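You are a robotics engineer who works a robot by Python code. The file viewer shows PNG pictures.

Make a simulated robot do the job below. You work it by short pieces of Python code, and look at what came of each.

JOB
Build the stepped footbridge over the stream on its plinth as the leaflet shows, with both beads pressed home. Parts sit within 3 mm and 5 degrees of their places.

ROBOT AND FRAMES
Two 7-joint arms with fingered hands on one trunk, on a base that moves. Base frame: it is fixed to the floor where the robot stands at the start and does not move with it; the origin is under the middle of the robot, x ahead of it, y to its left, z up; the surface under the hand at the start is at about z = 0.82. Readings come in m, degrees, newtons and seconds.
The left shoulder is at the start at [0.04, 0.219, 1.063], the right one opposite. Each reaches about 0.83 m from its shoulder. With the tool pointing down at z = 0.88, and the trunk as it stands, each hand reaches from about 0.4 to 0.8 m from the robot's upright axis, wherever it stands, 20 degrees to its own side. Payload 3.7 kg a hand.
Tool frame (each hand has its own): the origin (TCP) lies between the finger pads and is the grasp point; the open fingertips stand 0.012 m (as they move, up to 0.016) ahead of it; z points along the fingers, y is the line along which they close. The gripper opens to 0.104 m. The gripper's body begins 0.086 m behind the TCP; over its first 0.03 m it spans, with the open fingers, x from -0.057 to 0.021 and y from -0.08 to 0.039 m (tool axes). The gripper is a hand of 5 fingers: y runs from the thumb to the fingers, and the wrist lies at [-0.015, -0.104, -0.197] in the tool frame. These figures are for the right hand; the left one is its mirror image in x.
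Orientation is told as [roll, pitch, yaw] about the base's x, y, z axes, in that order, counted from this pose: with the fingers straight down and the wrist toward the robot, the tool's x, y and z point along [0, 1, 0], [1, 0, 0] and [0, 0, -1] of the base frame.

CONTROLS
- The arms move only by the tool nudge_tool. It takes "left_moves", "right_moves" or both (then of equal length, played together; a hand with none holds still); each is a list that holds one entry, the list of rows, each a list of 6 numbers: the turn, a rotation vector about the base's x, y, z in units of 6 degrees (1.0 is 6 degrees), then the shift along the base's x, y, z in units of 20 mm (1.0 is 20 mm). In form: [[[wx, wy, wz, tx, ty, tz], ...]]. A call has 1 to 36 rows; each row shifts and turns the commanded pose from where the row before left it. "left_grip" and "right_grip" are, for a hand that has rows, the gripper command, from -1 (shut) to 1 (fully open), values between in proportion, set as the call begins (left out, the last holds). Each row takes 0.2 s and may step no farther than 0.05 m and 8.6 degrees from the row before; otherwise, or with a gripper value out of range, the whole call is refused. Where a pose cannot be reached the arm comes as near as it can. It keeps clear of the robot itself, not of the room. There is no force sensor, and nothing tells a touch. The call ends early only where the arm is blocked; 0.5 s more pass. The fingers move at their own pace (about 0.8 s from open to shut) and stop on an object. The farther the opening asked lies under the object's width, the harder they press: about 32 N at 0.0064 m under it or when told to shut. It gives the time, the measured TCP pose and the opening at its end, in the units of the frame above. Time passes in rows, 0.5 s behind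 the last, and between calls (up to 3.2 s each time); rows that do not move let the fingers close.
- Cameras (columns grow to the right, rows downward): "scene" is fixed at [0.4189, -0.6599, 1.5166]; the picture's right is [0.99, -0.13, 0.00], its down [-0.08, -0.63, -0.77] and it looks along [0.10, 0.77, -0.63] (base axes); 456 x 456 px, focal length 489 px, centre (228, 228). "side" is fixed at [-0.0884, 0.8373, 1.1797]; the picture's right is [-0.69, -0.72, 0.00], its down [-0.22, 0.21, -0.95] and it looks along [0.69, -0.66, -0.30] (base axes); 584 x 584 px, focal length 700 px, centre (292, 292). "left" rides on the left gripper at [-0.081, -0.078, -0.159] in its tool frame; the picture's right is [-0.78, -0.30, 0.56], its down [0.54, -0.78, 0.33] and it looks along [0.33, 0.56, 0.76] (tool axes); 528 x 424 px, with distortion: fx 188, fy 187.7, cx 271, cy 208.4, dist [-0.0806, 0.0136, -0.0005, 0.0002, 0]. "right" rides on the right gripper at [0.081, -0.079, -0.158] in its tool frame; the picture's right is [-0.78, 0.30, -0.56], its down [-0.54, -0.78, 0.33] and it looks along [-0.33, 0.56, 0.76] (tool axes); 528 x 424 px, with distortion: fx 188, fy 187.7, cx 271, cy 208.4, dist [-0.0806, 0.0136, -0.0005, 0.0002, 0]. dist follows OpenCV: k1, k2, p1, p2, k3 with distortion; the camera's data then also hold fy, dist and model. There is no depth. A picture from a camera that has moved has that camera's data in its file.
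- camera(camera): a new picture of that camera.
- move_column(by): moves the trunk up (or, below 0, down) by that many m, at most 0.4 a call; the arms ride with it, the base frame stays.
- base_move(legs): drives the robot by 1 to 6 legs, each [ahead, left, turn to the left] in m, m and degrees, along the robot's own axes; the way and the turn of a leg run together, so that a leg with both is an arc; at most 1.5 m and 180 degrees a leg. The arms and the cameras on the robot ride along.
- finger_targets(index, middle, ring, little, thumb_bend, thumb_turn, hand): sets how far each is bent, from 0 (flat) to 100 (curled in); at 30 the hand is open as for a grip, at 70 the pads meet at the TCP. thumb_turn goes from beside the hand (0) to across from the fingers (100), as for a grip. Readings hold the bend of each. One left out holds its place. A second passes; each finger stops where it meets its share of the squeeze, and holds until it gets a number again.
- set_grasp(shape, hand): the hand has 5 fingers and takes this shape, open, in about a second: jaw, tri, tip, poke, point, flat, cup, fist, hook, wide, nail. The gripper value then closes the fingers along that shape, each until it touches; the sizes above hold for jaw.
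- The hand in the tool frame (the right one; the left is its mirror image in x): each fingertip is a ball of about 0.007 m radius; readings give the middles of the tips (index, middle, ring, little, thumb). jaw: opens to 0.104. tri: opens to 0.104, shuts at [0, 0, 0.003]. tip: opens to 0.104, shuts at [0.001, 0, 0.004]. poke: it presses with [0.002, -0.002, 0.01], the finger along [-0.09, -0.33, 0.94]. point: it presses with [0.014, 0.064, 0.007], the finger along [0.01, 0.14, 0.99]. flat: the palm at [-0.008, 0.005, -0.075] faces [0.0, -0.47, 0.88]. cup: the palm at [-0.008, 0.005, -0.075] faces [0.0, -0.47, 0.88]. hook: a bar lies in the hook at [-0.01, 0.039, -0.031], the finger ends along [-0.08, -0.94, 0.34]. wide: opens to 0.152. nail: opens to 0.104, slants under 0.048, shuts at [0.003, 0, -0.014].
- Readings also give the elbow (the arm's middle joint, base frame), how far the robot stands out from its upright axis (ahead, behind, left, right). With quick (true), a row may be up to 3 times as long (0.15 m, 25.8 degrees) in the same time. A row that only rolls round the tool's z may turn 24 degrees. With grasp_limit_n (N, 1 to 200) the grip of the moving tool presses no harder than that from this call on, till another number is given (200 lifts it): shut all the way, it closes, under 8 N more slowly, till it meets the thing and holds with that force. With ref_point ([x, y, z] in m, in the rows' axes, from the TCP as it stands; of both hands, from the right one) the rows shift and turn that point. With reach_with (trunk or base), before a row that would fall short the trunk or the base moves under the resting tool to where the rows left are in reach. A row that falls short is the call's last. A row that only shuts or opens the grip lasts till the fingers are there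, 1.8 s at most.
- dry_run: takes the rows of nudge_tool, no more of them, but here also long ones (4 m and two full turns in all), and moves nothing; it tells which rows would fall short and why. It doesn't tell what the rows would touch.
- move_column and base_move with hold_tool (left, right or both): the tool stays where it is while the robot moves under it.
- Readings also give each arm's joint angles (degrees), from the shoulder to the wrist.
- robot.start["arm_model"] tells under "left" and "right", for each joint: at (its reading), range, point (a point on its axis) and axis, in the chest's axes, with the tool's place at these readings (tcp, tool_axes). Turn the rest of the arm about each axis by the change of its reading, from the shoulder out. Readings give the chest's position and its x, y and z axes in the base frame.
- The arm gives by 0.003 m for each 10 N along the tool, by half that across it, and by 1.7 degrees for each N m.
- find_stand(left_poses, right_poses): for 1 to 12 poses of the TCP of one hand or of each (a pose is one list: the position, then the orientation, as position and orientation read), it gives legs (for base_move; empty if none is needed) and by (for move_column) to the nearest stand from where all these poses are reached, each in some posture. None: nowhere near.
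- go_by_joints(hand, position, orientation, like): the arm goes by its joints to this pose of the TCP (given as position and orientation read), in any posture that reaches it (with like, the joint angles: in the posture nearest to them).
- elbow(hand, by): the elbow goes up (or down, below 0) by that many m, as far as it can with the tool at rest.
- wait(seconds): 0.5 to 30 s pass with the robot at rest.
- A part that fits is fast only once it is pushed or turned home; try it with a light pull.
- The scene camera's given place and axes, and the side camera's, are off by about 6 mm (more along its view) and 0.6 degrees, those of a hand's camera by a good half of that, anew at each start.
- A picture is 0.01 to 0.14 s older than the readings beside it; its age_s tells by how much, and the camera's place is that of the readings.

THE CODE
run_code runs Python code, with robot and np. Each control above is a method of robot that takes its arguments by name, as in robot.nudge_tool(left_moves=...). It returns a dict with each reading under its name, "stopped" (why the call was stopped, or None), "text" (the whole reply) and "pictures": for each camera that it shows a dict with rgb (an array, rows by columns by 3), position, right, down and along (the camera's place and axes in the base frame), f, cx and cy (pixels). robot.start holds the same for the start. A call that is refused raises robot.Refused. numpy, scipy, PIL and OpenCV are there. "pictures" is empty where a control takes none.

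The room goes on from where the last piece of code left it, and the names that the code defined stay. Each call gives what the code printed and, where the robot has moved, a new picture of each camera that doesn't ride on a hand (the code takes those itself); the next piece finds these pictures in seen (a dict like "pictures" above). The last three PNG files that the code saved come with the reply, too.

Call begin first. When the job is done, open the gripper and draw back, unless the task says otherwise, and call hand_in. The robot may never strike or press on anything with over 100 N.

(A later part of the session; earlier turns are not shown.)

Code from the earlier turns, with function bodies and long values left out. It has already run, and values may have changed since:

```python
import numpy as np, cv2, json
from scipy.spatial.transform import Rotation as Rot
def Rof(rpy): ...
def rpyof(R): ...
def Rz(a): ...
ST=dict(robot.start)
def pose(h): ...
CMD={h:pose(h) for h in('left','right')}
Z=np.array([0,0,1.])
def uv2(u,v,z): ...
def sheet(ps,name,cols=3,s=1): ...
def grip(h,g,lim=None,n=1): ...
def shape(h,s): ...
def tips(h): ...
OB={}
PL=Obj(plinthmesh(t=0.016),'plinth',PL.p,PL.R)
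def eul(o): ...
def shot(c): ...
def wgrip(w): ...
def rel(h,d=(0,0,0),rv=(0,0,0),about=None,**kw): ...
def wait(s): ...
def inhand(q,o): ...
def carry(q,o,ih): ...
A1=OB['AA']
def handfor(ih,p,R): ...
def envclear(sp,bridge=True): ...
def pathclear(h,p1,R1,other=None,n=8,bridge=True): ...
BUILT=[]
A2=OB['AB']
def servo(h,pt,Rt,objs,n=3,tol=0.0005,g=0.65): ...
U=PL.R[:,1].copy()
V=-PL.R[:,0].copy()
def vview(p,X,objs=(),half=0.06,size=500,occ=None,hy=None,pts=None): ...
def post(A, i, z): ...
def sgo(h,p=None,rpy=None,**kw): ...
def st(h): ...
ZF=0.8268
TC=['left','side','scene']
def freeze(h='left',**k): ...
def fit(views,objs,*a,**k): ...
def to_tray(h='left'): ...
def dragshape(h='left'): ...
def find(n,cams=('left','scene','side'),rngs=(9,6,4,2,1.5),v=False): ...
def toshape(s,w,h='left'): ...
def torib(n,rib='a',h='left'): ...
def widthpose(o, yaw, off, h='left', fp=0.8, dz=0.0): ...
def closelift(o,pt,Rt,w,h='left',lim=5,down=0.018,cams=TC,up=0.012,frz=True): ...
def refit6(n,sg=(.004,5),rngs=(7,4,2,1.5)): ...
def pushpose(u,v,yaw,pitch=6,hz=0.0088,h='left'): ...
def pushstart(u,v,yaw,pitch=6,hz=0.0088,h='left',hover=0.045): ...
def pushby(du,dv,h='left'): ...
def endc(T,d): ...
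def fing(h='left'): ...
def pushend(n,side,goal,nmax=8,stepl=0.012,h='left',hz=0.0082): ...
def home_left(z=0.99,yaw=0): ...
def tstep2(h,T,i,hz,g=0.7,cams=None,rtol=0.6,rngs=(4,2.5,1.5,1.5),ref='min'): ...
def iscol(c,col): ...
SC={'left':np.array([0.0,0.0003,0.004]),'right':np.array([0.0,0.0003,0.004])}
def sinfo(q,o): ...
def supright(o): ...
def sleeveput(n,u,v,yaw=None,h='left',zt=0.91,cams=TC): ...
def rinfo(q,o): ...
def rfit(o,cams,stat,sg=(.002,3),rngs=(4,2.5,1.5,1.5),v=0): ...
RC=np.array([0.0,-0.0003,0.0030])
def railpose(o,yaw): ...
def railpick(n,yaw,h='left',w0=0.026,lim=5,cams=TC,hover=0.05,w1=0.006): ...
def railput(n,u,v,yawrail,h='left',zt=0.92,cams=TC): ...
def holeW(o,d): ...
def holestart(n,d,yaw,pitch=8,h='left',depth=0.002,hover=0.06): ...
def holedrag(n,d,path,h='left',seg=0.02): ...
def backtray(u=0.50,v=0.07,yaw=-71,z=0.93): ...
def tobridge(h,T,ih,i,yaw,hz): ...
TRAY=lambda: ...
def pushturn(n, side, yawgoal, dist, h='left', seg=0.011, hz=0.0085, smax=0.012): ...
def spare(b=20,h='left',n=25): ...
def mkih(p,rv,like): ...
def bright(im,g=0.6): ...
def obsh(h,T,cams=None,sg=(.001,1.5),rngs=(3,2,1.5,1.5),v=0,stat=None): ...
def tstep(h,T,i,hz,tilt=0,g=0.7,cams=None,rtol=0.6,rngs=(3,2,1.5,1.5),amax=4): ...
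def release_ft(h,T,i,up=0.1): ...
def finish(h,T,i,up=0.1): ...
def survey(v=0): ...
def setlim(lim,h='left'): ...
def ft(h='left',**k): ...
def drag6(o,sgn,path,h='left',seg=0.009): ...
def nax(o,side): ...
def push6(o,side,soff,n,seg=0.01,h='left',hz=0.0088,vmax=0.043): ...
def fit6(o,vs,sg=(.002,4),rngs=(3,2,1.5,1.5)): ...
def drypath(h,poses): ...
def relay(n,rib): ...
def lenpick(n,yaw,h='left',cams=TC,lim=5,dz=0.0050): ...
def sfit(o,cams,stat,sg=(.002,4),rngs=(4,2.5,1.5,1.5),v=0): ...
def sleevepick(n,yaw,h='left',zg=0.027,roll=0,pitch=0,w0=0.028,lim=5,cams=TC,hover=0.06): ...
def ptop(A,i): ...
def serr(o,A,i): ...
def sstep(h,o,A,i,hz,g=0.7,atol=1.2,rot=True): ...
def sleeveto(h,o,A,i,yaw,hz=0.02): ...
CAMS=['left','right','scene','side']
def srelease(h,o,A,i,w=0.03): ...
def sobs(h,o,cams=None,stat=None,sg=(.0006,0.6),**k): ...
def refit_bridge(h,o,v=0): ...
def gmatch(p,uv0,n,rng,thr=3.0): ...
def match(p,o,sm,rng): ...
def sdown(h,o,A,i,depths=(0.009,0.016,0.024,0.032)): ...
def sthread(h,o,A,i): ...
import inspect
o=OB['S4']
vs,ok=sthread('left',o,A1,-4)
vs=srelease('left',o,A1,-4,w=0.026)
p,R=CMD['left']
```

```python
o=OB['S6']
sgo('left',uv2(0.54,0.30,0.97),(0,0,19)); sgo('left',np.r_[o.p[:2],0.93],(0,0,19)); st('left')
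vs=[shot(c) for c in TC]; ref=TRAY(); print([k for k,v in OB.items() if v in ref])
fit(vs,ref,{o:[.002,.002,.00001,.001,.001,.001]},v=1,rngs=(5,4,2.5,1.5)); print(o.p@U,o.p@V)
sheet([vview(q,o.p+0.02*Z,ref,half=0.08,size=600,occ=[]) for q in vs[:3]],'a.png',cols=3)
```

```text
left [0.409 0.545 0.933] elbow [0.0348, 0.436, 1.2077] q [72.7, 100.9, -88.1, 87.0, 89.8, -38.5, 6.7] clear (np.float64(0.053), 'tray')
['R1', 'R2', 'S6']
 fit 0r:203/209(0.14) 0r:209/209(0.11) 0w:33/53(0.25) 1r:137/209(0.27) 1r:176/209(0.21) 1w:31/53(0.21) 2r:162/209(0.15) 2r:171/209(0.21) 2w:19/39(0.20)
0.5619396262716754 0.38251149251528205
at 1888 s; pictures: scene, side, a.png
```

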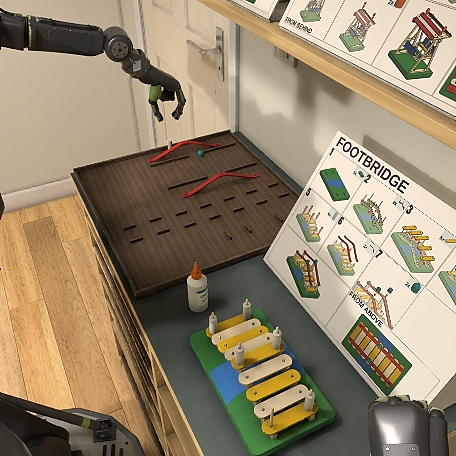

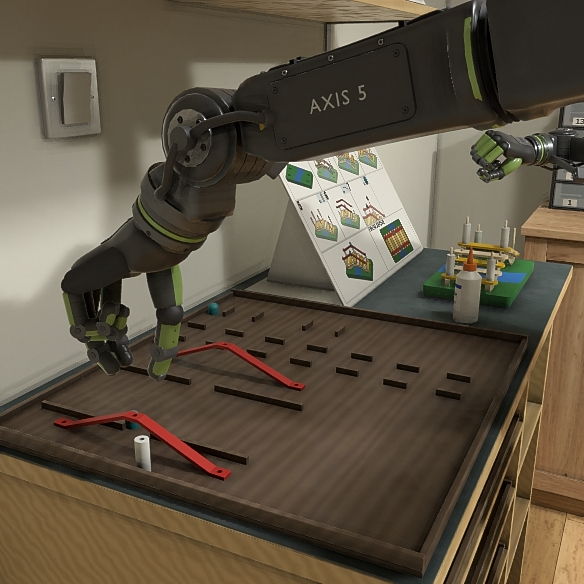

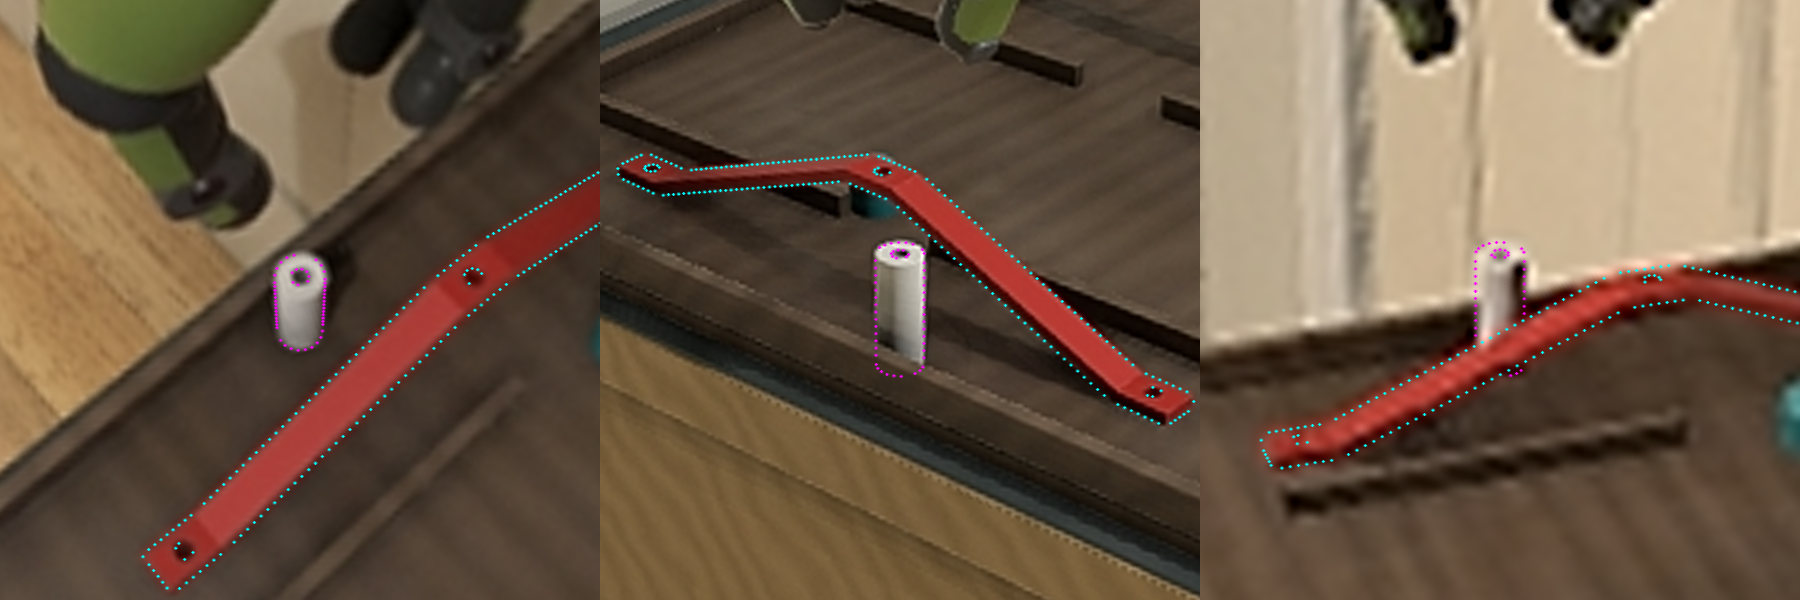

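```python
vs=sleevepick('S6',19); o=OB['S6']
sheet([vview(q,o.p+0.02*Z,[o,OB['R2']],half=0.05,size=450,occ=[]) for q in vs[:3]],'a.png',cols=3)
```

```text
left [0.408 0.543 0.921] elbow [0.0355, 0.4315, 1.2045] q [71.7, 100.5, -89.5, 86.9, 89.7, -36.1, 7.3] clear (np.float64(0.041), 'tray')
  servo 1 err mm [-1.04  0.97 -0.69] deg [ 0.01 -0.33  0.3 ] sd [0.13 0.16 0.25]
  servo 3 err mm [-0.17 -0.43  0.24] deg [-0.05 -0.35  0.28] sd [0.1  0.11 0.21]
  w 0.002 [[-9.2, 8.0, 4.2], [8.3, 6.7, 4.0], [0.8, -11.3, 2.5]]
   grip pt [-0.2 -0.6  4.4] axis deg [-0.8  0.5]
  lifted 0.0075 grip pt [-0.8  0.   4.8] axis deg [-2.5  0.7] z 11.9
at 1902 s; pictures: scene, side, a.png
```

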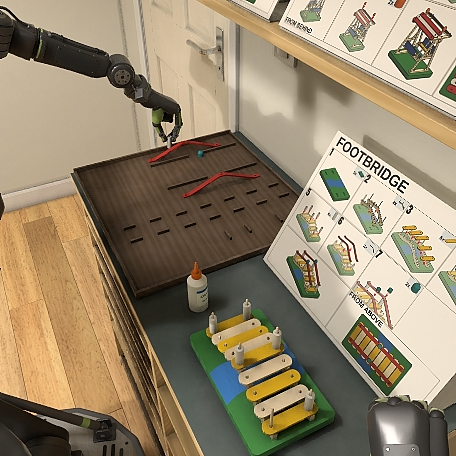

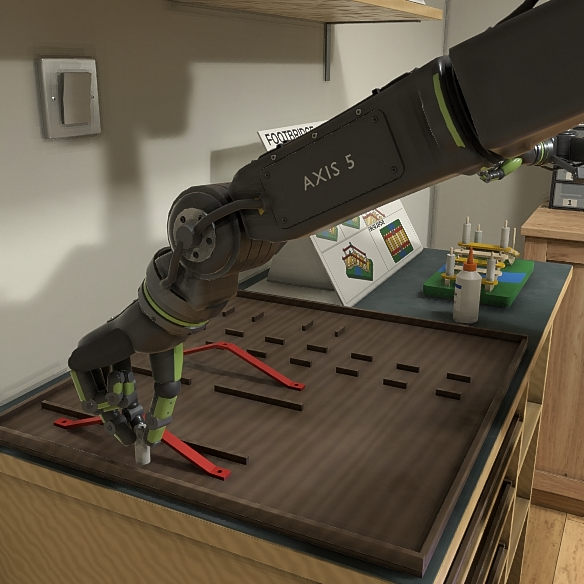

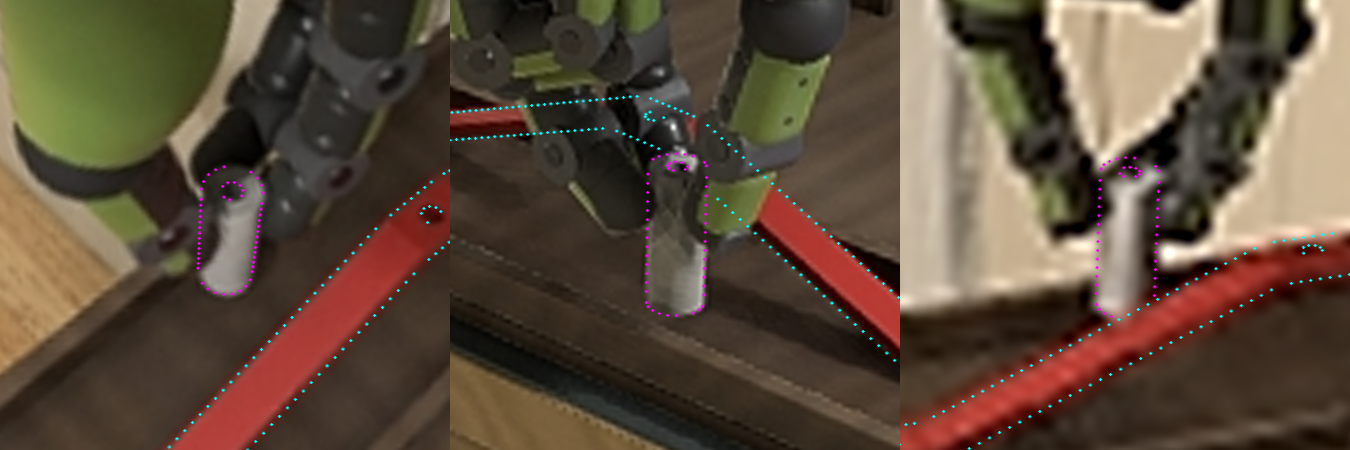

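```python
print((tips('left')*1000).round(1).tolist())
p,R=CMD['left']; sgo('left',np.r_[p[:2],0.90],R,step=0.012)
vs=sobs('left',o,TC,TRAY(),sg=(.002,4)); print(*sinfo(vs[0],o),ST['left_gripper_width'],(tips('left')[[0,1,4]]*1000).round(1).tolist())
sgo('left',np.r_[p[:2],0.995],R,step=0.02)
sgo('left',uv2(0.47,0.0,0.995),(0,0,-20),astep=4)
vs,e=sleeveto('left',o,A2,-4,-35,hz=0.018)
vs,e=sstep('left',o,A2,-4,0.007)
sheet([vview(q,ptop(A2,-4),[o,A2],half=0.04,size=450) for q in vs[:4]],'a.png',cols=2)
```

```text
[[-9.7, 8.7, 5.1], [8.3, 6.7, 4.0], [25.4, -8.4, -62.8], [35.5, -7.8, -68.4], [-0.1, -11.1, 3.7]]
grip pt [-0.8 -0.   4.7] axis deg [-2.9 -0.2] 0.0075 [[-9.7, 8.7, 5.1], [8.3, 6.7, 4.0], [-0.1, -11.1, 3.7]]
(np.float64(0.03290815713522125), 'arm')
left [ 0.525 -0.307  0.998] elbow [0.3849, 0.0589, 1.1755] q [86.1, -7.0, -84.5, 74.3, 59.0, -67.4, 50.7] clear (np.float64(0.116), 'shelf')
 fit 0w:29/53(0.11) 0p:158/248(0.17) 0w:20/52(0.34) 0w:53/68(0.15) 0y:51/55(0.37) 0y:34/37(0.20) 0y:54/54(0.13) 0y:84/84(0.10) 0y:68/72(0.40) 0w:43/43(0.08) 0w:41/41(0.09) 0w:62/62(0.20) 0w:54/58(0.17) 0w:38/45(0.14) 0w:38/45(0.13) 0w:40/48(0.16) 0w:27/47(0.22) 0w:7/42(0.42) 1w:25/46(0.12) 1p:102/178(0.08) 1w:33/60(0.23) 1w:44/77(0.12) 1y:78/79(0.06) 1y:6/7(0.25) 1y:4/5(0.40) 1y:80/83(0.06) 1y:55/68(0.13) 1w:9/9(0.22) 1w:48/48(0.07) 1w:49/50(0.07) 1w:26/30(0.29) 1w:15/30(0.08) 1w:22/37(0.08) 1w:33/36(0.13) 1w:35/43(0.15) 2w:32/51(0.19) 2p:176/278(0.09) 2w:23/63(0.55) 2w:45/69(0.23) 2y:74/77(0.07) 2y:30/37(0.06) 2y:35/54(0.07) 2y:51/77(0.12) 2y:39/72(0.28) 2w:24/32(0.08) 2w:31/43(0.10) 2w:51/60(0.16) 2w:59/59(0.07) 2w:30/42(0.17) 2w:36/43(0.12) 2w:32/47(0.25) 2w:28/46(0.39) 2w:37/46(0.10) 3w:22/42(0.16) 3p:143/283(0.12) 3w:17/58(1.42) 3w:57/72(0.23) 3y:29/74(0.14) 3y:45/62(0.18) 3y:31/36(0.15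) 3w:23/26(0.08) 3w:21/44(0.11) 3w:7/8(0.06) 3w:32/38(0.15) 3w:21/34(0.14) 3w:7/34(1.78) 3w:21/34(0.24)
[ 3.3 -7.  62.3  0.3 -0.6] grip pt [-1.3  0.5  4.3] axis deg [-3.2  0.2]
h18.0 [1.56, -0.76, 17.15, 0.4, -0.89] grip pt [-1.2  0.8  4.7] axis deg [-3.2  0.7]
h7.0 [0.56, 0.66, 7.0, 0.42, -1.1] grip pt [-1.3  0.8  4.6] axis deg [-3.4  0.8]
at 1916 s; pictures: scene, side, a.png
```

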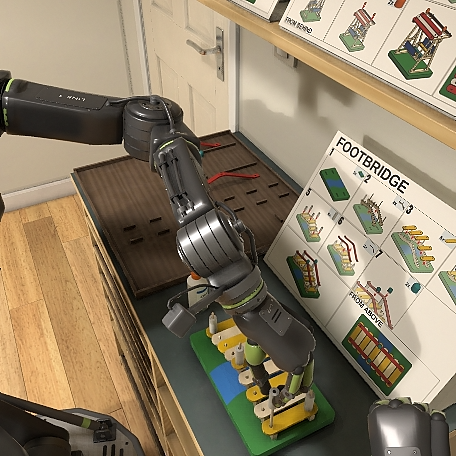

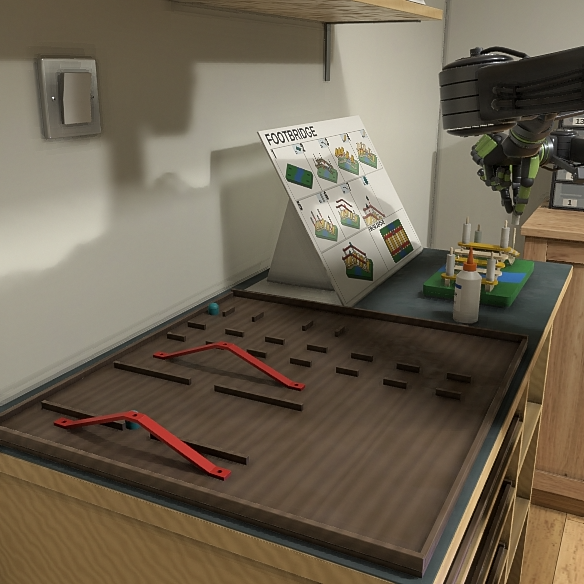

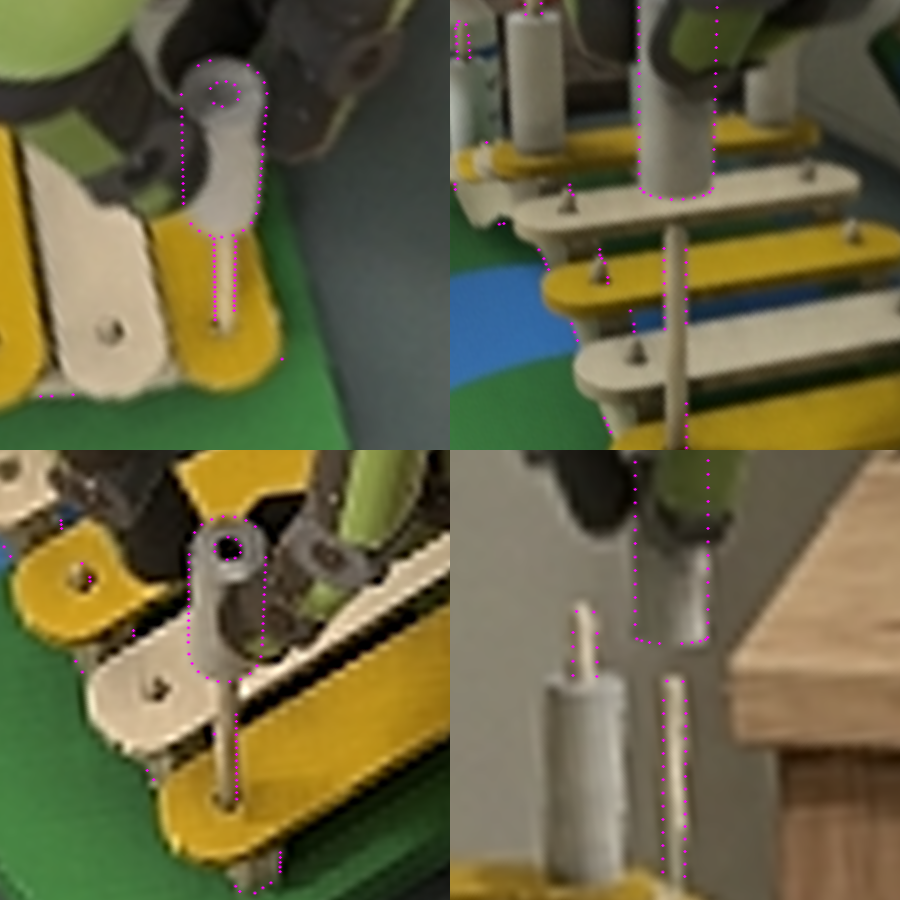

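```python
vs,ok=sthread('left',o,A2,-4); print(ok)
ims=[vview(q,ptop(A2,-4)-0.01*Z,[o,A2],half=0.04,size=400) for q in vs[:4]]
if ok:
    o.gz=None; vs=srelease('left',o,A2,-4,w=0.026)
    ims+=[vview(q,ptop(A2,-4)-0.01*Z,[o,A2],half=0.04,size=400) for q in vs[:4]]
sheet(ims,'a.png',cols=4)
```

```text
h2.0 [-0.6, 1.17, 2.67, 0.38, -1.16] grip pt [-1.3  0.8  4.6] axis deg [-3.4  0.9]
h2.0 [-0.46, 0.57, 2.23, 0.3, -1.03] grip pt [-1.3  0.8  4.6] axis deg [-3.4  0.7]
h2.0 [-0.43, 0.1, 2.2, 0.34, -0.92] grip pt [-1.3  0.8  4.6] axis deg [-3.3  0.7]
h-3.5 [0.1, -0.08, -3.1, 0.25, -0.91] grip pt [-1.3  0.8  4.6] axis deg [-3.4  0.6]
h-9.0 [0.52, -0.39, -9.15, 0.72, -1.03] grip pt [-1.2  0.8  4.6] axis deg [-3.1  0.9]
h-16.0 [-0.35, 0.19, -16.08, 0.73, -1.16] grip pt [-1.3  0.8  4.5] axis deg [-3.2  1. ]
h-24.0 [0.04, 0.36, -22.65, 0.74, -1.32] grip pt [-1.3  0.9  4.9] axis deg [-3.1  1.2]
h-32.0 [-0.44, 0.21, -33.35, 0.19, -0.94] grip pt [-1.2  0.9  4.9] axis deg [-3.4  0.6]
True
seated: xy [0.31 0.15] gap over tread 0.07 axis [-0.2 -0.6]
at 1925 s; pictures: scene, side, a.png
```

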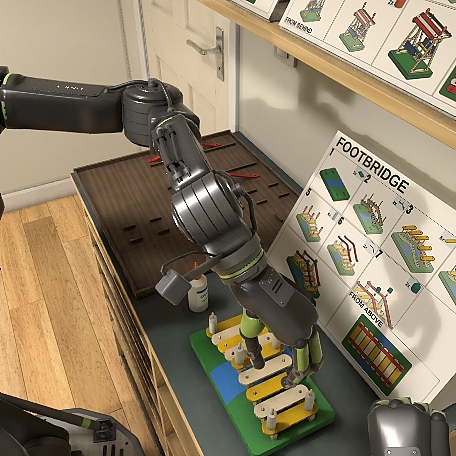

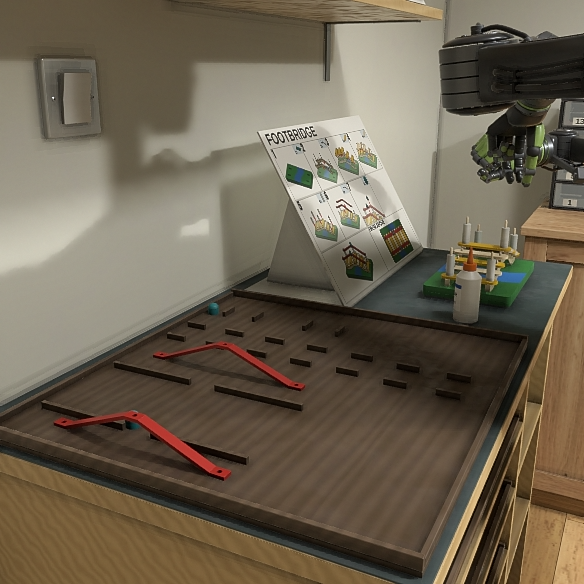

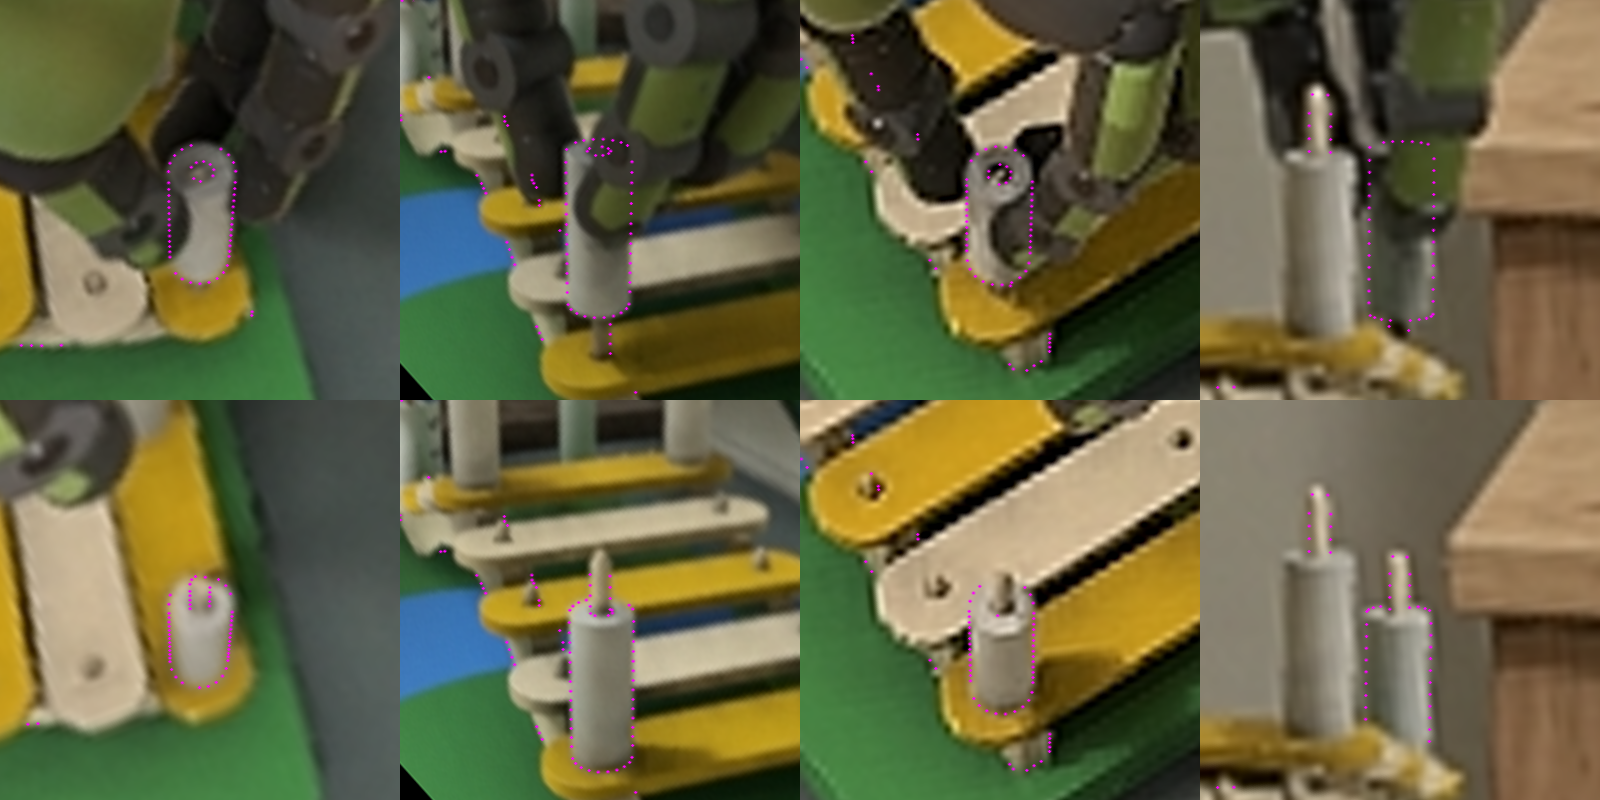

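```python
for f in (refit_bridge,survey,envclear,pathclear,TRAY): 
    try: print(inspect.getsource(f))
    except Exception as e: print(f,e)
print('RC',RC,'SC',SC)
R1=OB['R1'];R2=OB['R2']
print([k for k in vars(R1)], R1.mesh.holes if hasattr(R1,'mesh') and hasattr(R1.mesh,'holes') else None)
for A in (A1,A2): print(eul(A),((A.p-PL.p)@np.c_[U,V,Z]*1000).round(2), [((ptop(A,i)-PL.p)@np.c_[U,V,Z]*1000).round(2).tolist() for i in (4,0,-4)])
```

```text
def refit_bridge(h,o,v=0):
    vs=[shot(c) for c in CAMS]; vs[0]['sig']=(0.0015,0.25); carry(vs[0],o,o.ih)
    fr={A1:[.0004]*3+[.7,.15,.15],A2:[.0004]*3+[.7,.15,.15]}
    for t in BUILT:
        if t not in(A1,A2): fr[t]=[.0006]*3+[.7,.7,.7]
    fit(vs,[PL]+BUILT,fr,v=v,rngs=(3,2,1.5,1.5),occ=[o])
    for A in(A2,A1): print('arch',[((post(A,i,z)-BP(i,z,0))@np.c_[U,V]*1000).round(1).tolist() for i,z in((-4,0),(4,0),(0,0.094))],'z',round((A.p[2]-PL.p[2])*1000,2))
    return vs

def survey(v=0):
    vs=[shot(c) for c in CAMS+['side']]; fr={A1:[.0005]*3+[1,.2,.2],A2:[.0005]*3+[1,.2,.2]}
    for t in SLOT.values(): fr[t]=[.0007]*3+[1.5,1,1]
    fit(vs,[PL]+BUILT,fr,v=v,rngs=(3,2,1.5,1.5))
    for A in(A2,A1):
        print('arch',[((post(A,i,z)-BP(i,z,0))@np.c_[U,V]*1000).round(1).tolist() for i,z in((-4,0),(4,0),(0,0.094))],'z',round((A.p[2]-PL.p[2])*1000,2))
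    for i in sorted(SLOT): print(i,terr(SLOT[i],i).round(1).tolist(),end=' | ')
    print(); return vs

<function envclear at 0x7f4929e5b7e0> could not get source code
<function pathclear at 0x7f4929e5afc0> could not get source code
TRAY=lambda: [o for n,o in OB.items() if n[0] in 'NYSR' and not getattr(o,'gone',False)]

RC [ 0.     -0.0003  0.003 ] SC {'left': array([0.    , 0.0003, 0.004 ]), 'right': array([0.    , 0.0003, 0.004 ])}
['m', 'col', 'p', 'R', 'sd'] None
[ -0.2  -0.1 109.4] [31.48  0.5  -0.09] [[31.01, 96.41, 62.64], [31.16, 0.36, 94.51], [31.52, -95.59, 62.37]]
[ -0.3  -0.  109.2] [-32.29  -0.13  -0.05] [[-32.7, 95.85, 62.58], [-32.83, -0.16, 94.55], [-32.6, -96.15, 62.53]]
at 1925 s; pictures: none, as the robot has not moved
```

```python
def railpick2(n,yaw,h='left',w0=0.026,lim=5,cams=TC,hover=0.04,w1=0.004):
    o=OB[n]; shape(h,'jaw'); toshape('tri',w0,h); o.gone=True; ref=TRAY(); pt,Rt=railpose(o,yaw)
    sgo(h,pt+hover*Z,Rt); st(h); sgo(h,pt+0.02*Z,Rt,step=0.012)
    vs=[shot(c) for c in cams]; fit(vs,ref+[o],{o:[.002,.002,.00001,.001,.001,1]},v=0,rngs=(4,2.5,1.5)); pt,Rt=railpose(o,yaw)
    servo(h,pt+0.02*Z,Rt,ref+[o],1,0.001); rel(h,(0,0,-0.02),step=0.007,v=False); servo(h,pt,Rt,ref+[o],6,0.0005)
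    grip(h,wgrip(w1),lim=lim); wait(1.5); print('  w',ST[h+'_gripper_width'],(tips(h)[[0,1,4]]*1000).round(1).tolist())
    vs=rfit(o,cams,ref); o.ih=inhand(vs[0],o); print('  ',*rinfo(vs[0],o))
    return vs
p,R=CMD['left']; sgo('left',np.r_[p[:2],0.995],R)
sgo('left',uv2(0.49,0.03,0.99),(0,0,-30)); sgo('left',uv2(0.52,0.14,0.94),(0,0,-71),astep=5); st('left')
vs=railpick2('R1',-71); o=R1
sheet([vview(q,o.W([0,0,0.03]),[o],half=0.05,size=500,occ=[]) for q in vs[:3]],'a.png',cols=3)
```

```text
left [0.45  0.3   0.941] elbow [0.1377, 0.4285, 1.1763] q [70.7, 81.4, -78.0, 90.9, 121.9, -67.6, -71.5] clear (np.float64(0.04), 'shelf')
left [0.532 0.352 0.905] elbow [0.2259, 0.3941, 1.1523] q [72.3, 63.4, -79.9, 55.9, 124.2, -76.1, -87.3] clear (np.float64(0.025), 'tray')
  servo 1 err mm [-1.09  0.5  -0.67] deg [-0.27  0.15  0.29] sd [0.32 0.28 0.62]
  servo 3 err mm [ 0.28 -0.01  0.13] deg [-0.18  0.06 -0.15] sd [0.24 0.23 0.49]
  w 0.0099 [[-8.1, 10.8, 4.3], [8.9, 11.9, 3.5], [0.2, -12.4, 3.3]]
   crown [ 0.5 -0.9  2.1] rot [ 2.7 -0.3  1.3]
at 1946 s; pictures: scene, side, a.png
```

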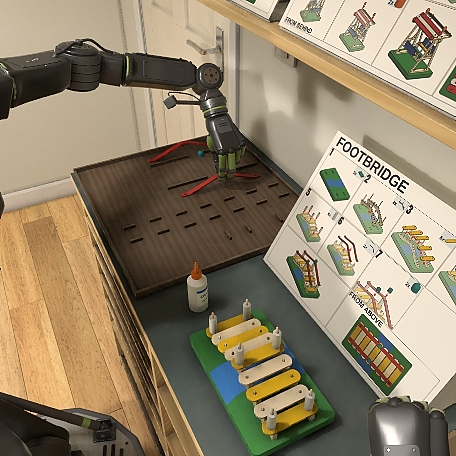

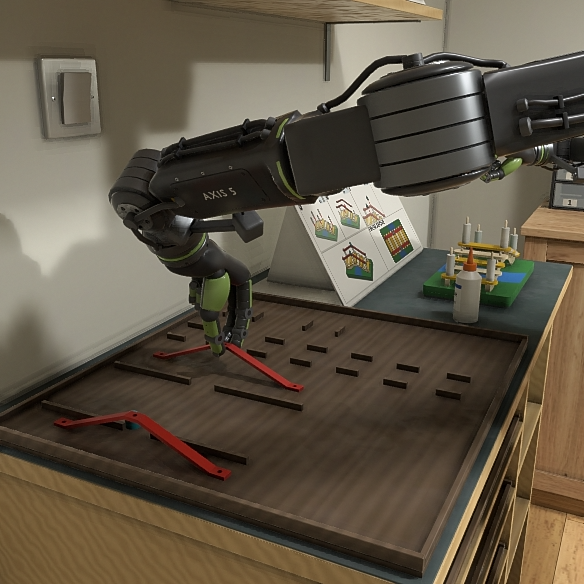

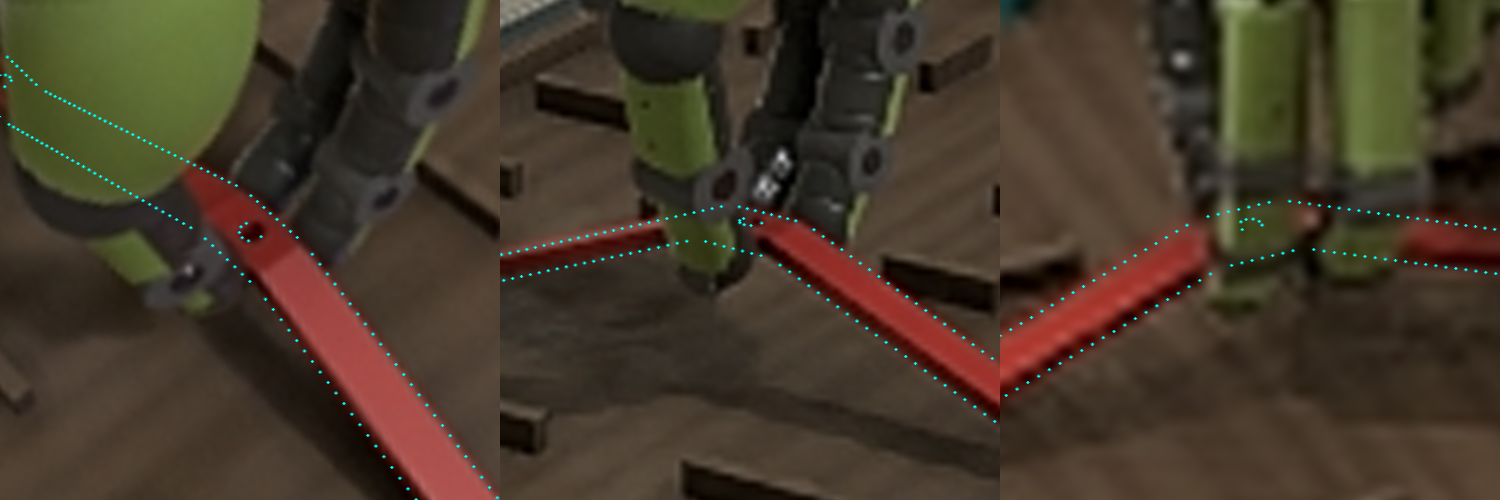

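```python
h='left'
def robs(h,o,cams=None,stat=None,sg=(.0008,1.5),rngs=(3,2,1.5,1.5),v=0):
    cams=cams or CAMS; stat=[PL]+BUILT if stat is None else stat
    vs=[shot(c) for c in cams]; vs[0]['sig']=(0.0015,0.25); carry(vs[0],o,o.ih); fit(vs,stat,v=0,occ=[o]); carry(vs[0],o,o.ih)
    fit(vs,[o]+stat,{o:[sg[0]]*3+[sg[1]]*3},v=v,rngs=rngs); o.ih=inhand(vs[0],o); return vs
rel(h,(0,0,0.008),step=0.004,v=False); freeze()
vs=robs(h,o,TC,TRAY(),sg=(.002,4),rngs=(6,4,2,1.5),v=1); print(*rinfo(vs[0],o),ST['left_gripper_width'],(tips(h)[[0,1,4]]*1000).round(1).tolist(),'z',(o.p[2]-ZF)*1000)
rel(h,(0,0,0.025),step=0.008,v=False)
vs=robs(h,o,TC,TRAY(),sg=(.002,4),rngs=(6,4,2,1.5),v=1); print(*rinfo(vs[0],o),ST['left_gripper_width'],(tips(h)[[0,1,4]]*1000).round(1).tolist(),'z',(o.p[2]-ZF)*1000)
sheet([vview(q,o.W([0,0,0.02]),[o],half=0.12,size=600,occ=[]) for q in vs[:3]],'a.png',cols=3)
```

```text
fit 0r:108/208(0.14) 1r:159/209(0.43) 1r:191/209(0.27) 2r:133/209(0.14) 2r:152/209(0.25)
crown [ 0.4 -1.   2.3] rot [ 2.8 -0.1  1.8] 0.0096 [[-8.1, 10.8, 4.3], [8.9, 11.9, 3.5], [0.2, -12.4, 3.3]] z 7.602781535343217
 fit 0r:130/208(0.17) 1r:151/209(0.32) 1r:190/209(0.29) 2r:140/209(0.14) 2r:154/209(0.21)
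crown [ 0.5 -0.9  2.3] rot [ 2.4 -0.2  1.9] 0.0096 [[-8.1, 10.8, 4.3], [8.9, 11.9, 3.5], [0.2, -12.4, 3.3]] z 32.261116832202454
at 1948 s; pictures: scene, side, a.png
```

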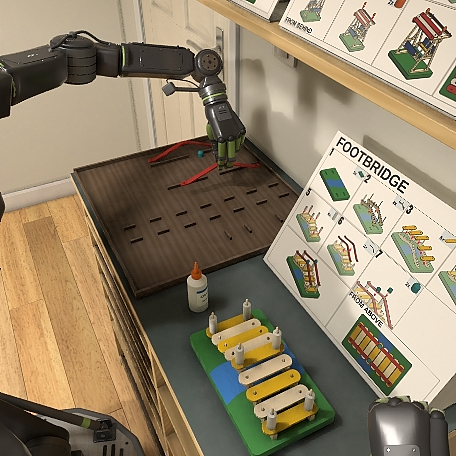

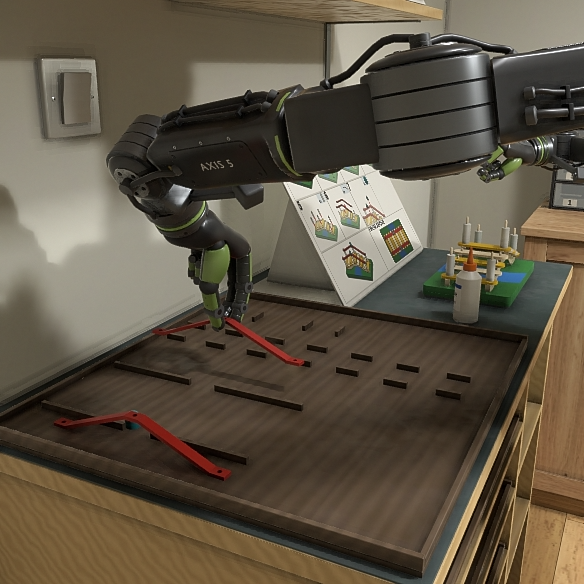

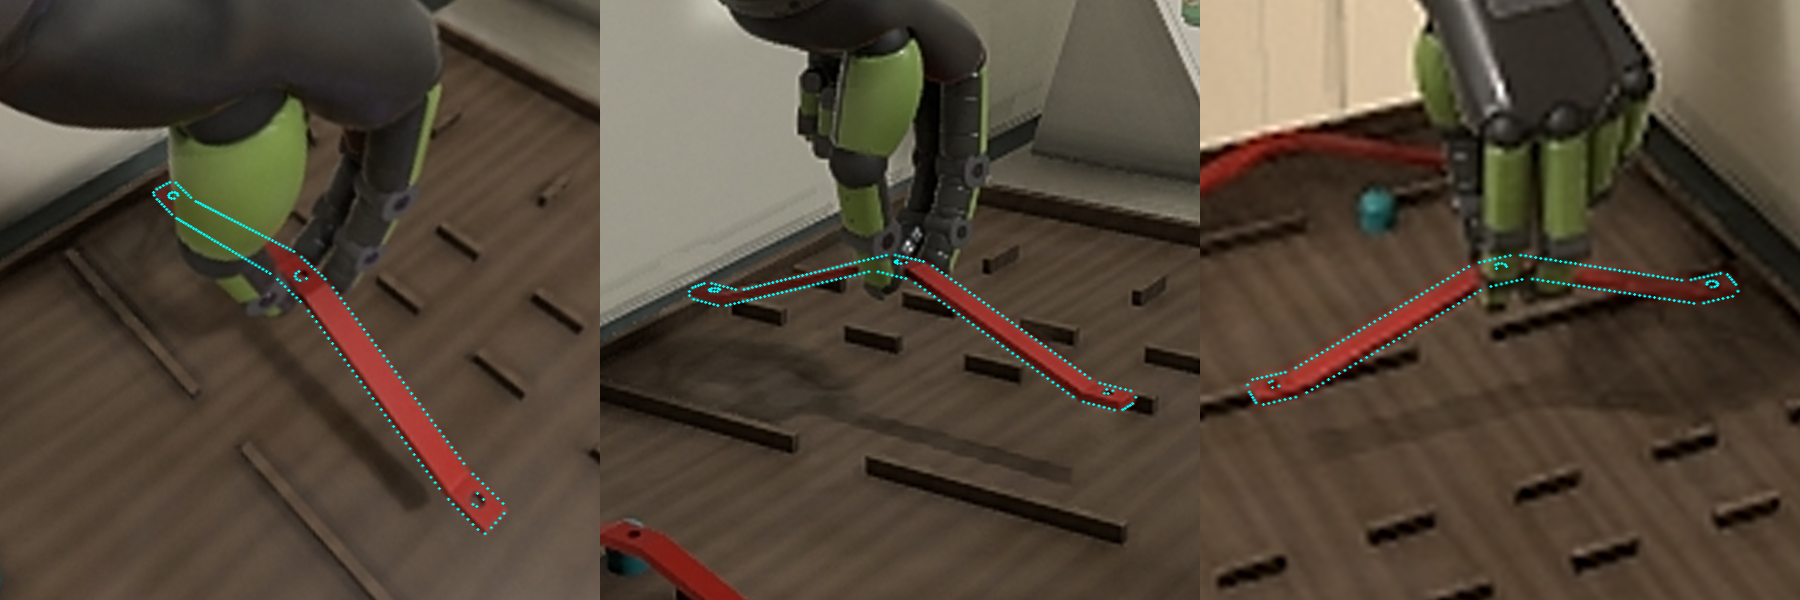

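```python
def rtarget(o,A,hz):
    RR=A.R if (o.R[:,0]@A.R[:,0])>0 else A.R@Rz(180)
    return post(A,0,0.0626+hz),RR
def rerr(o,A):
    s=1 if (o.R[:,0]@A.R[:,0])>0 else -1; out=[]
    for i in (4,0,-4):
        hp=o.W([s*i*0.024,0,0.032 if i==0 else 0.0]); z=(hp-A.p)@A.R[:,2]
        e=hp-post(A,i,z); out.append([e@U*1000,e@V*1000,(hp[2]-ptop(A,i)[2])*1000])
    return np.array(out)
p,R=CMD[h]; sgo(h,np.r_[p[:2],0.925],R,step=0.01)
sgo(h,uv2(0.50,0.09,0.935),R,step=0.02); sgo(h,uv2(0.49,0.05,1.0),R,step=0.02); st(h)
sgo(h,uv2(0.49,0.02,1.0),(0,0,-26),astep=3); sgo(h,uv2(0.49,0.0,1.0),(0,0,19),astep=3); st(h)
vs=robs(h,o,TC,TRAY()+[PL],sg=(.002,4),rngs=(6,4,2,1.5),v=1); print(*rinfo(vs[0],o),ST['left_gripper_width'])
pt,RR=rtarget(o,A1,0.025); ph,Rh=handfor(o.ih,pt,RR); print(ph,rpyof(Rh))
print(pathclear(h,np.r_[ph[:2],1.0],Rh), drypath(h,[(np.r_[ph[:2],1.0],Rh),(ph-0.04*Z,Rh)]))
sheet([vview(q,o.W([0,0,0.02]),[o],half=0.12,size=600,occ=[]) for q in vs[:3]],'a.png',cols=3)
```

```text
left [0.45  0.204 1.003] elbow [0.158, 0.4255, 1.1889] q [82.1, 77.7, -79.0, 105.3, 116.0, -67.2, -48.2] clear (np.float64(0.008), 'shelf')
left [0.468 0.156 1.001] elbow [0.2265, 0.3962, 1.187] q [85.0, 64.4, -83.3, 131.2, 52.9, -89.9, 84.5] clear (np.float64(0.116), 'shelf')
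 fit 0r:117/208(0.16) 0r:39/209(0.21) 0p:59/90(0.21) 1r:136/176(0.31) 1r:189/209(0.20) 1p:180/505(0.18) 2r:134/209(0.18) 2r:95/209(0.19) 2p:218/503(0.08)
crown [ 0.6 -1.2  2.3] rot [ 2.2 -0.   1.9] 0.0096
[ 0.55   -0.1921  0.9664] [ 0.0857 -2.3817 21.2146]
(np.float64(0.040005105011546666), 'bridge') every row is in reach
at 1960 s; pictures: scene, side, a.png
```

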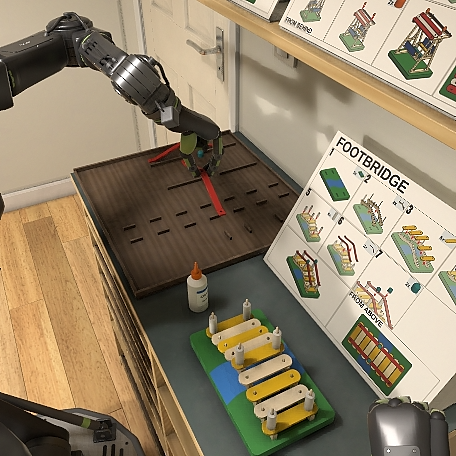

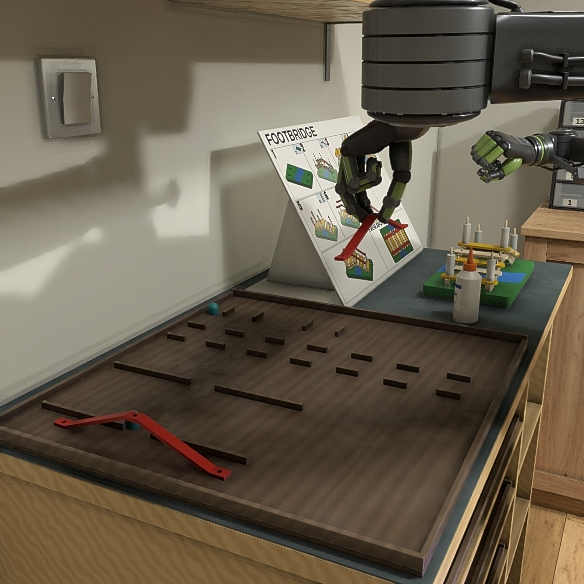

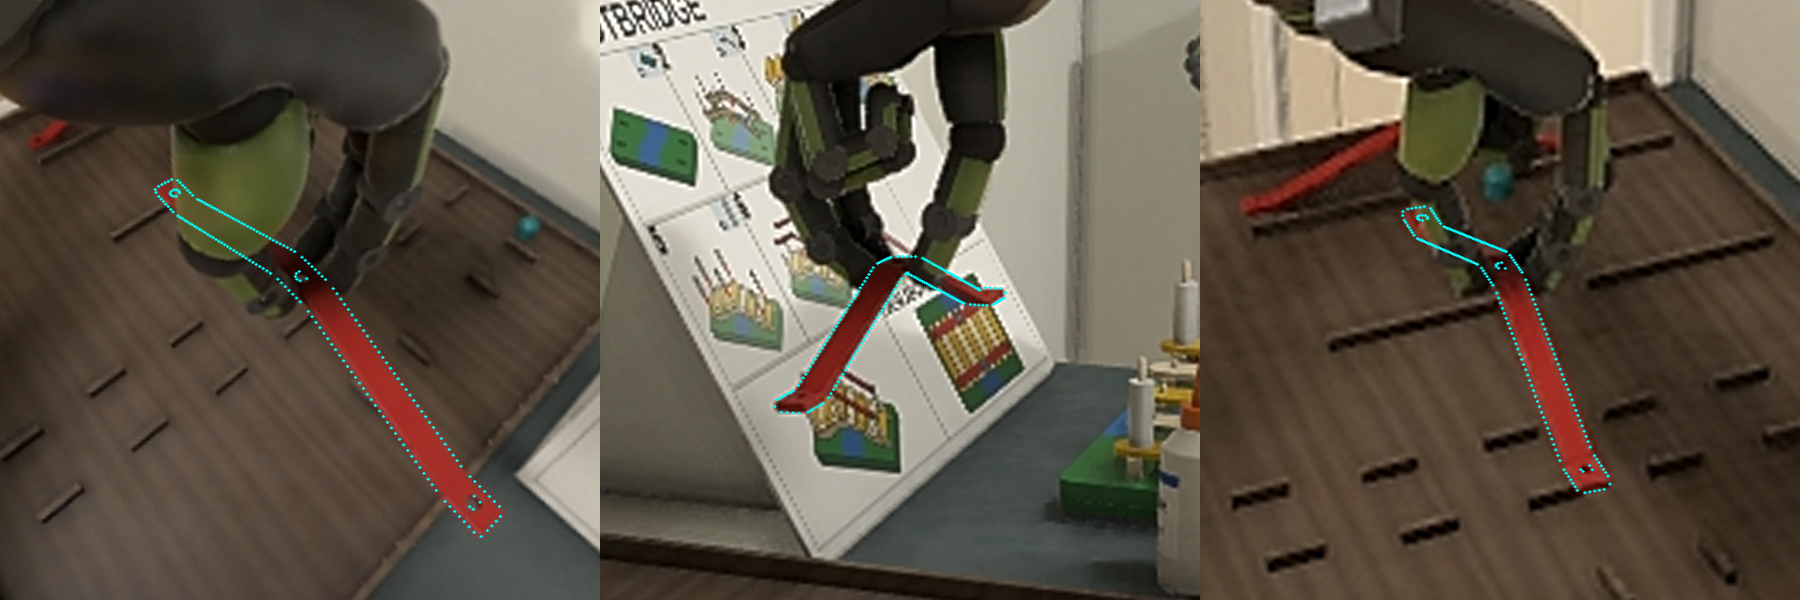

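```python
sgo(h,np.r_[ph[:2],1.0],Rh,step=0.02,astep=3); st(h)
vs=robs(h,o,v=1); print(rerr(o,A1).round(2).tolist(),*rinfo(vs[0],o))
def rstep(h,o,A,hz,g=0.65,gr=0.65,rtol=0.15,cams=None,tilt=0.0):
    pt,RR=rtarget(o,A,hz)
    if tilt: RR=Rot.from_rotvec(np.radians(tilt)*U).as_matrix()@RR
    rv=np.degrees(Rot.from_matrix(RR@o.R.T).as_rotvec()); ru=np.array([rv@U,rv@V,rv[2]])
    ru=np.where(np.abs(ru)>np.array([rtol,2*rtol,rtol]),ru*gr,0); rv=ru[0]*U+ru[1]*V+ru[2]*Z
    dR=Rot.from_rotvec(np.radians(rv)).as_matrix(); c=o.W([0,0,0.0107]); ct=pt+RR@np.array([0,0,0.0107])
    d=ct-c; d[:2]*=(g if np.abs(d[:2]).max()<0.002 else 0.95); t=pose(h)[0]
    rel(h,d+(dR@(t-c)-(t-c)),rv,v=False,step=0.008); vs=robs(h,o,cams); e=rerr(o,A)
    print('h%.1f'%(hz*1000),e.round(2).tolist(),*rinfo(vs[0],o)); return vs,e
vs,e=rstep(h,o,A1,0.015)
vs,e=rstep(h,o,A1,0.008)
def rsheet(vs,o,A,name='a.png',half=0.022,size=330,dz=0.0):
    sheet([vview(q,ptop(A,i)+dz*Z,[o,A],half=half,size=size) for i in (4,0,-4) for q in vs[:4]],name,cols=4)
rsheet(vs,o,A1)
```

```text
left [ 0.553 -0.198  1.003] elbow [0.3859, 0.0673, 1.1867] q [87.9, -6.2, -87.1, 77.1, 48.6, -101.1, 99.3] clear (np.float64(0.11), 'shelf')
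 fit 0r:116/208(0.25) 0p:214/284(0.09) 0w:20/46(0.40) 0w:13/37(0.22) 0y:70/74(0.18) 0y:34/38(0.10) 0y:51/51(0.09) 0y:84/85(0.15) 0y:61/73(0.55) 0w:37/37(0.08) 0w:45/45(0.08) 0w:69/69(0.19) 0w:67/68(0.05) 0w:35/44(0.24) 0w:33/44(0.13) 0w:27/47(0.17) 0w:20/42(0.17) 0w:35/41(0.24) 0w:16/44(0.13) 1r:152/181(0.36) 1p:100/178(0.09) 1w:32/60(0.24) 1w:34/65(0.16) 1y:71/73(0.08) 1y:6/7(0.29) 1y:4/5(0.11) 1y:77/79(0.08) 1y:55/68(0.12) 1w:9/9(0.27) 1w:47/48(0.08) 1w:42/42(0.07) 1w:23/30(0.32) 1w:16/30(0.08) 1w:23/37(0.11) 1w:34/36(0.14) 1w:36/43(0.16) 1w:30/49(0.18) 2r:133/209(0.14) 2p:213/278(0.09) 2w:29/65(0.22) 2w:34/54(0.14) 2y:71/73(0.09) 2y:34/37(0.07) 2y:53/54(0.07) 2y:86/89(0.12) 2y:61/72(0.17) 2w:32/32(0.07) 2w:43/43(0.08) 2w:65/65(0.11) 2w:57/57(0.07) 2w:37/42(0.19) 2w:37/43(0.11) 2w:28/47(0.13) 2w:29/46(1.05) 2w:37/46(0.10) 2w:27/44(0.23) 3r:152/163(0.25) 3p:137/283(0.13) 3w:17/58(1.29) 3w:39/51(0.20) 3y:29/74(0.15) 3y:45/62(0.14) 3y:31/36(0.19) 3w:22/25(0.10) 3w:21/44(0.09) 3w:7/8(0.25) 3w:30/38(0.20) 3w:23/34(0.14) 3w:7/34(1.77) 3w:19/34(0.23) 3w:16/27(0.18)
[[4.16, -7.35, 61.6], [3.58, -7.46, 61.26], [2.51, -7.34, 60.92]] crown [ 0.8 -1.2  1.5] rot [ 2.5 -0.2  2.1]
h15.0 [[1.63, 0.79, 13.17], [0.72, 0.81, 13.23], [0.12, 0.79, 13.28]] crown [ 0.8 -1.1  1.7] rot [ 2.3 -0.2  2.2]
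h8.0 [[1.14, 0.41, 8.88], [0.98, 0.35, 8.69], [1.18, 0.41, 8.5]] crown [ 0.7 -1.1  1.8] rot [ 2.2 -0.2  2.1]
at 1967 s; pictures: scene, side, a.png
```

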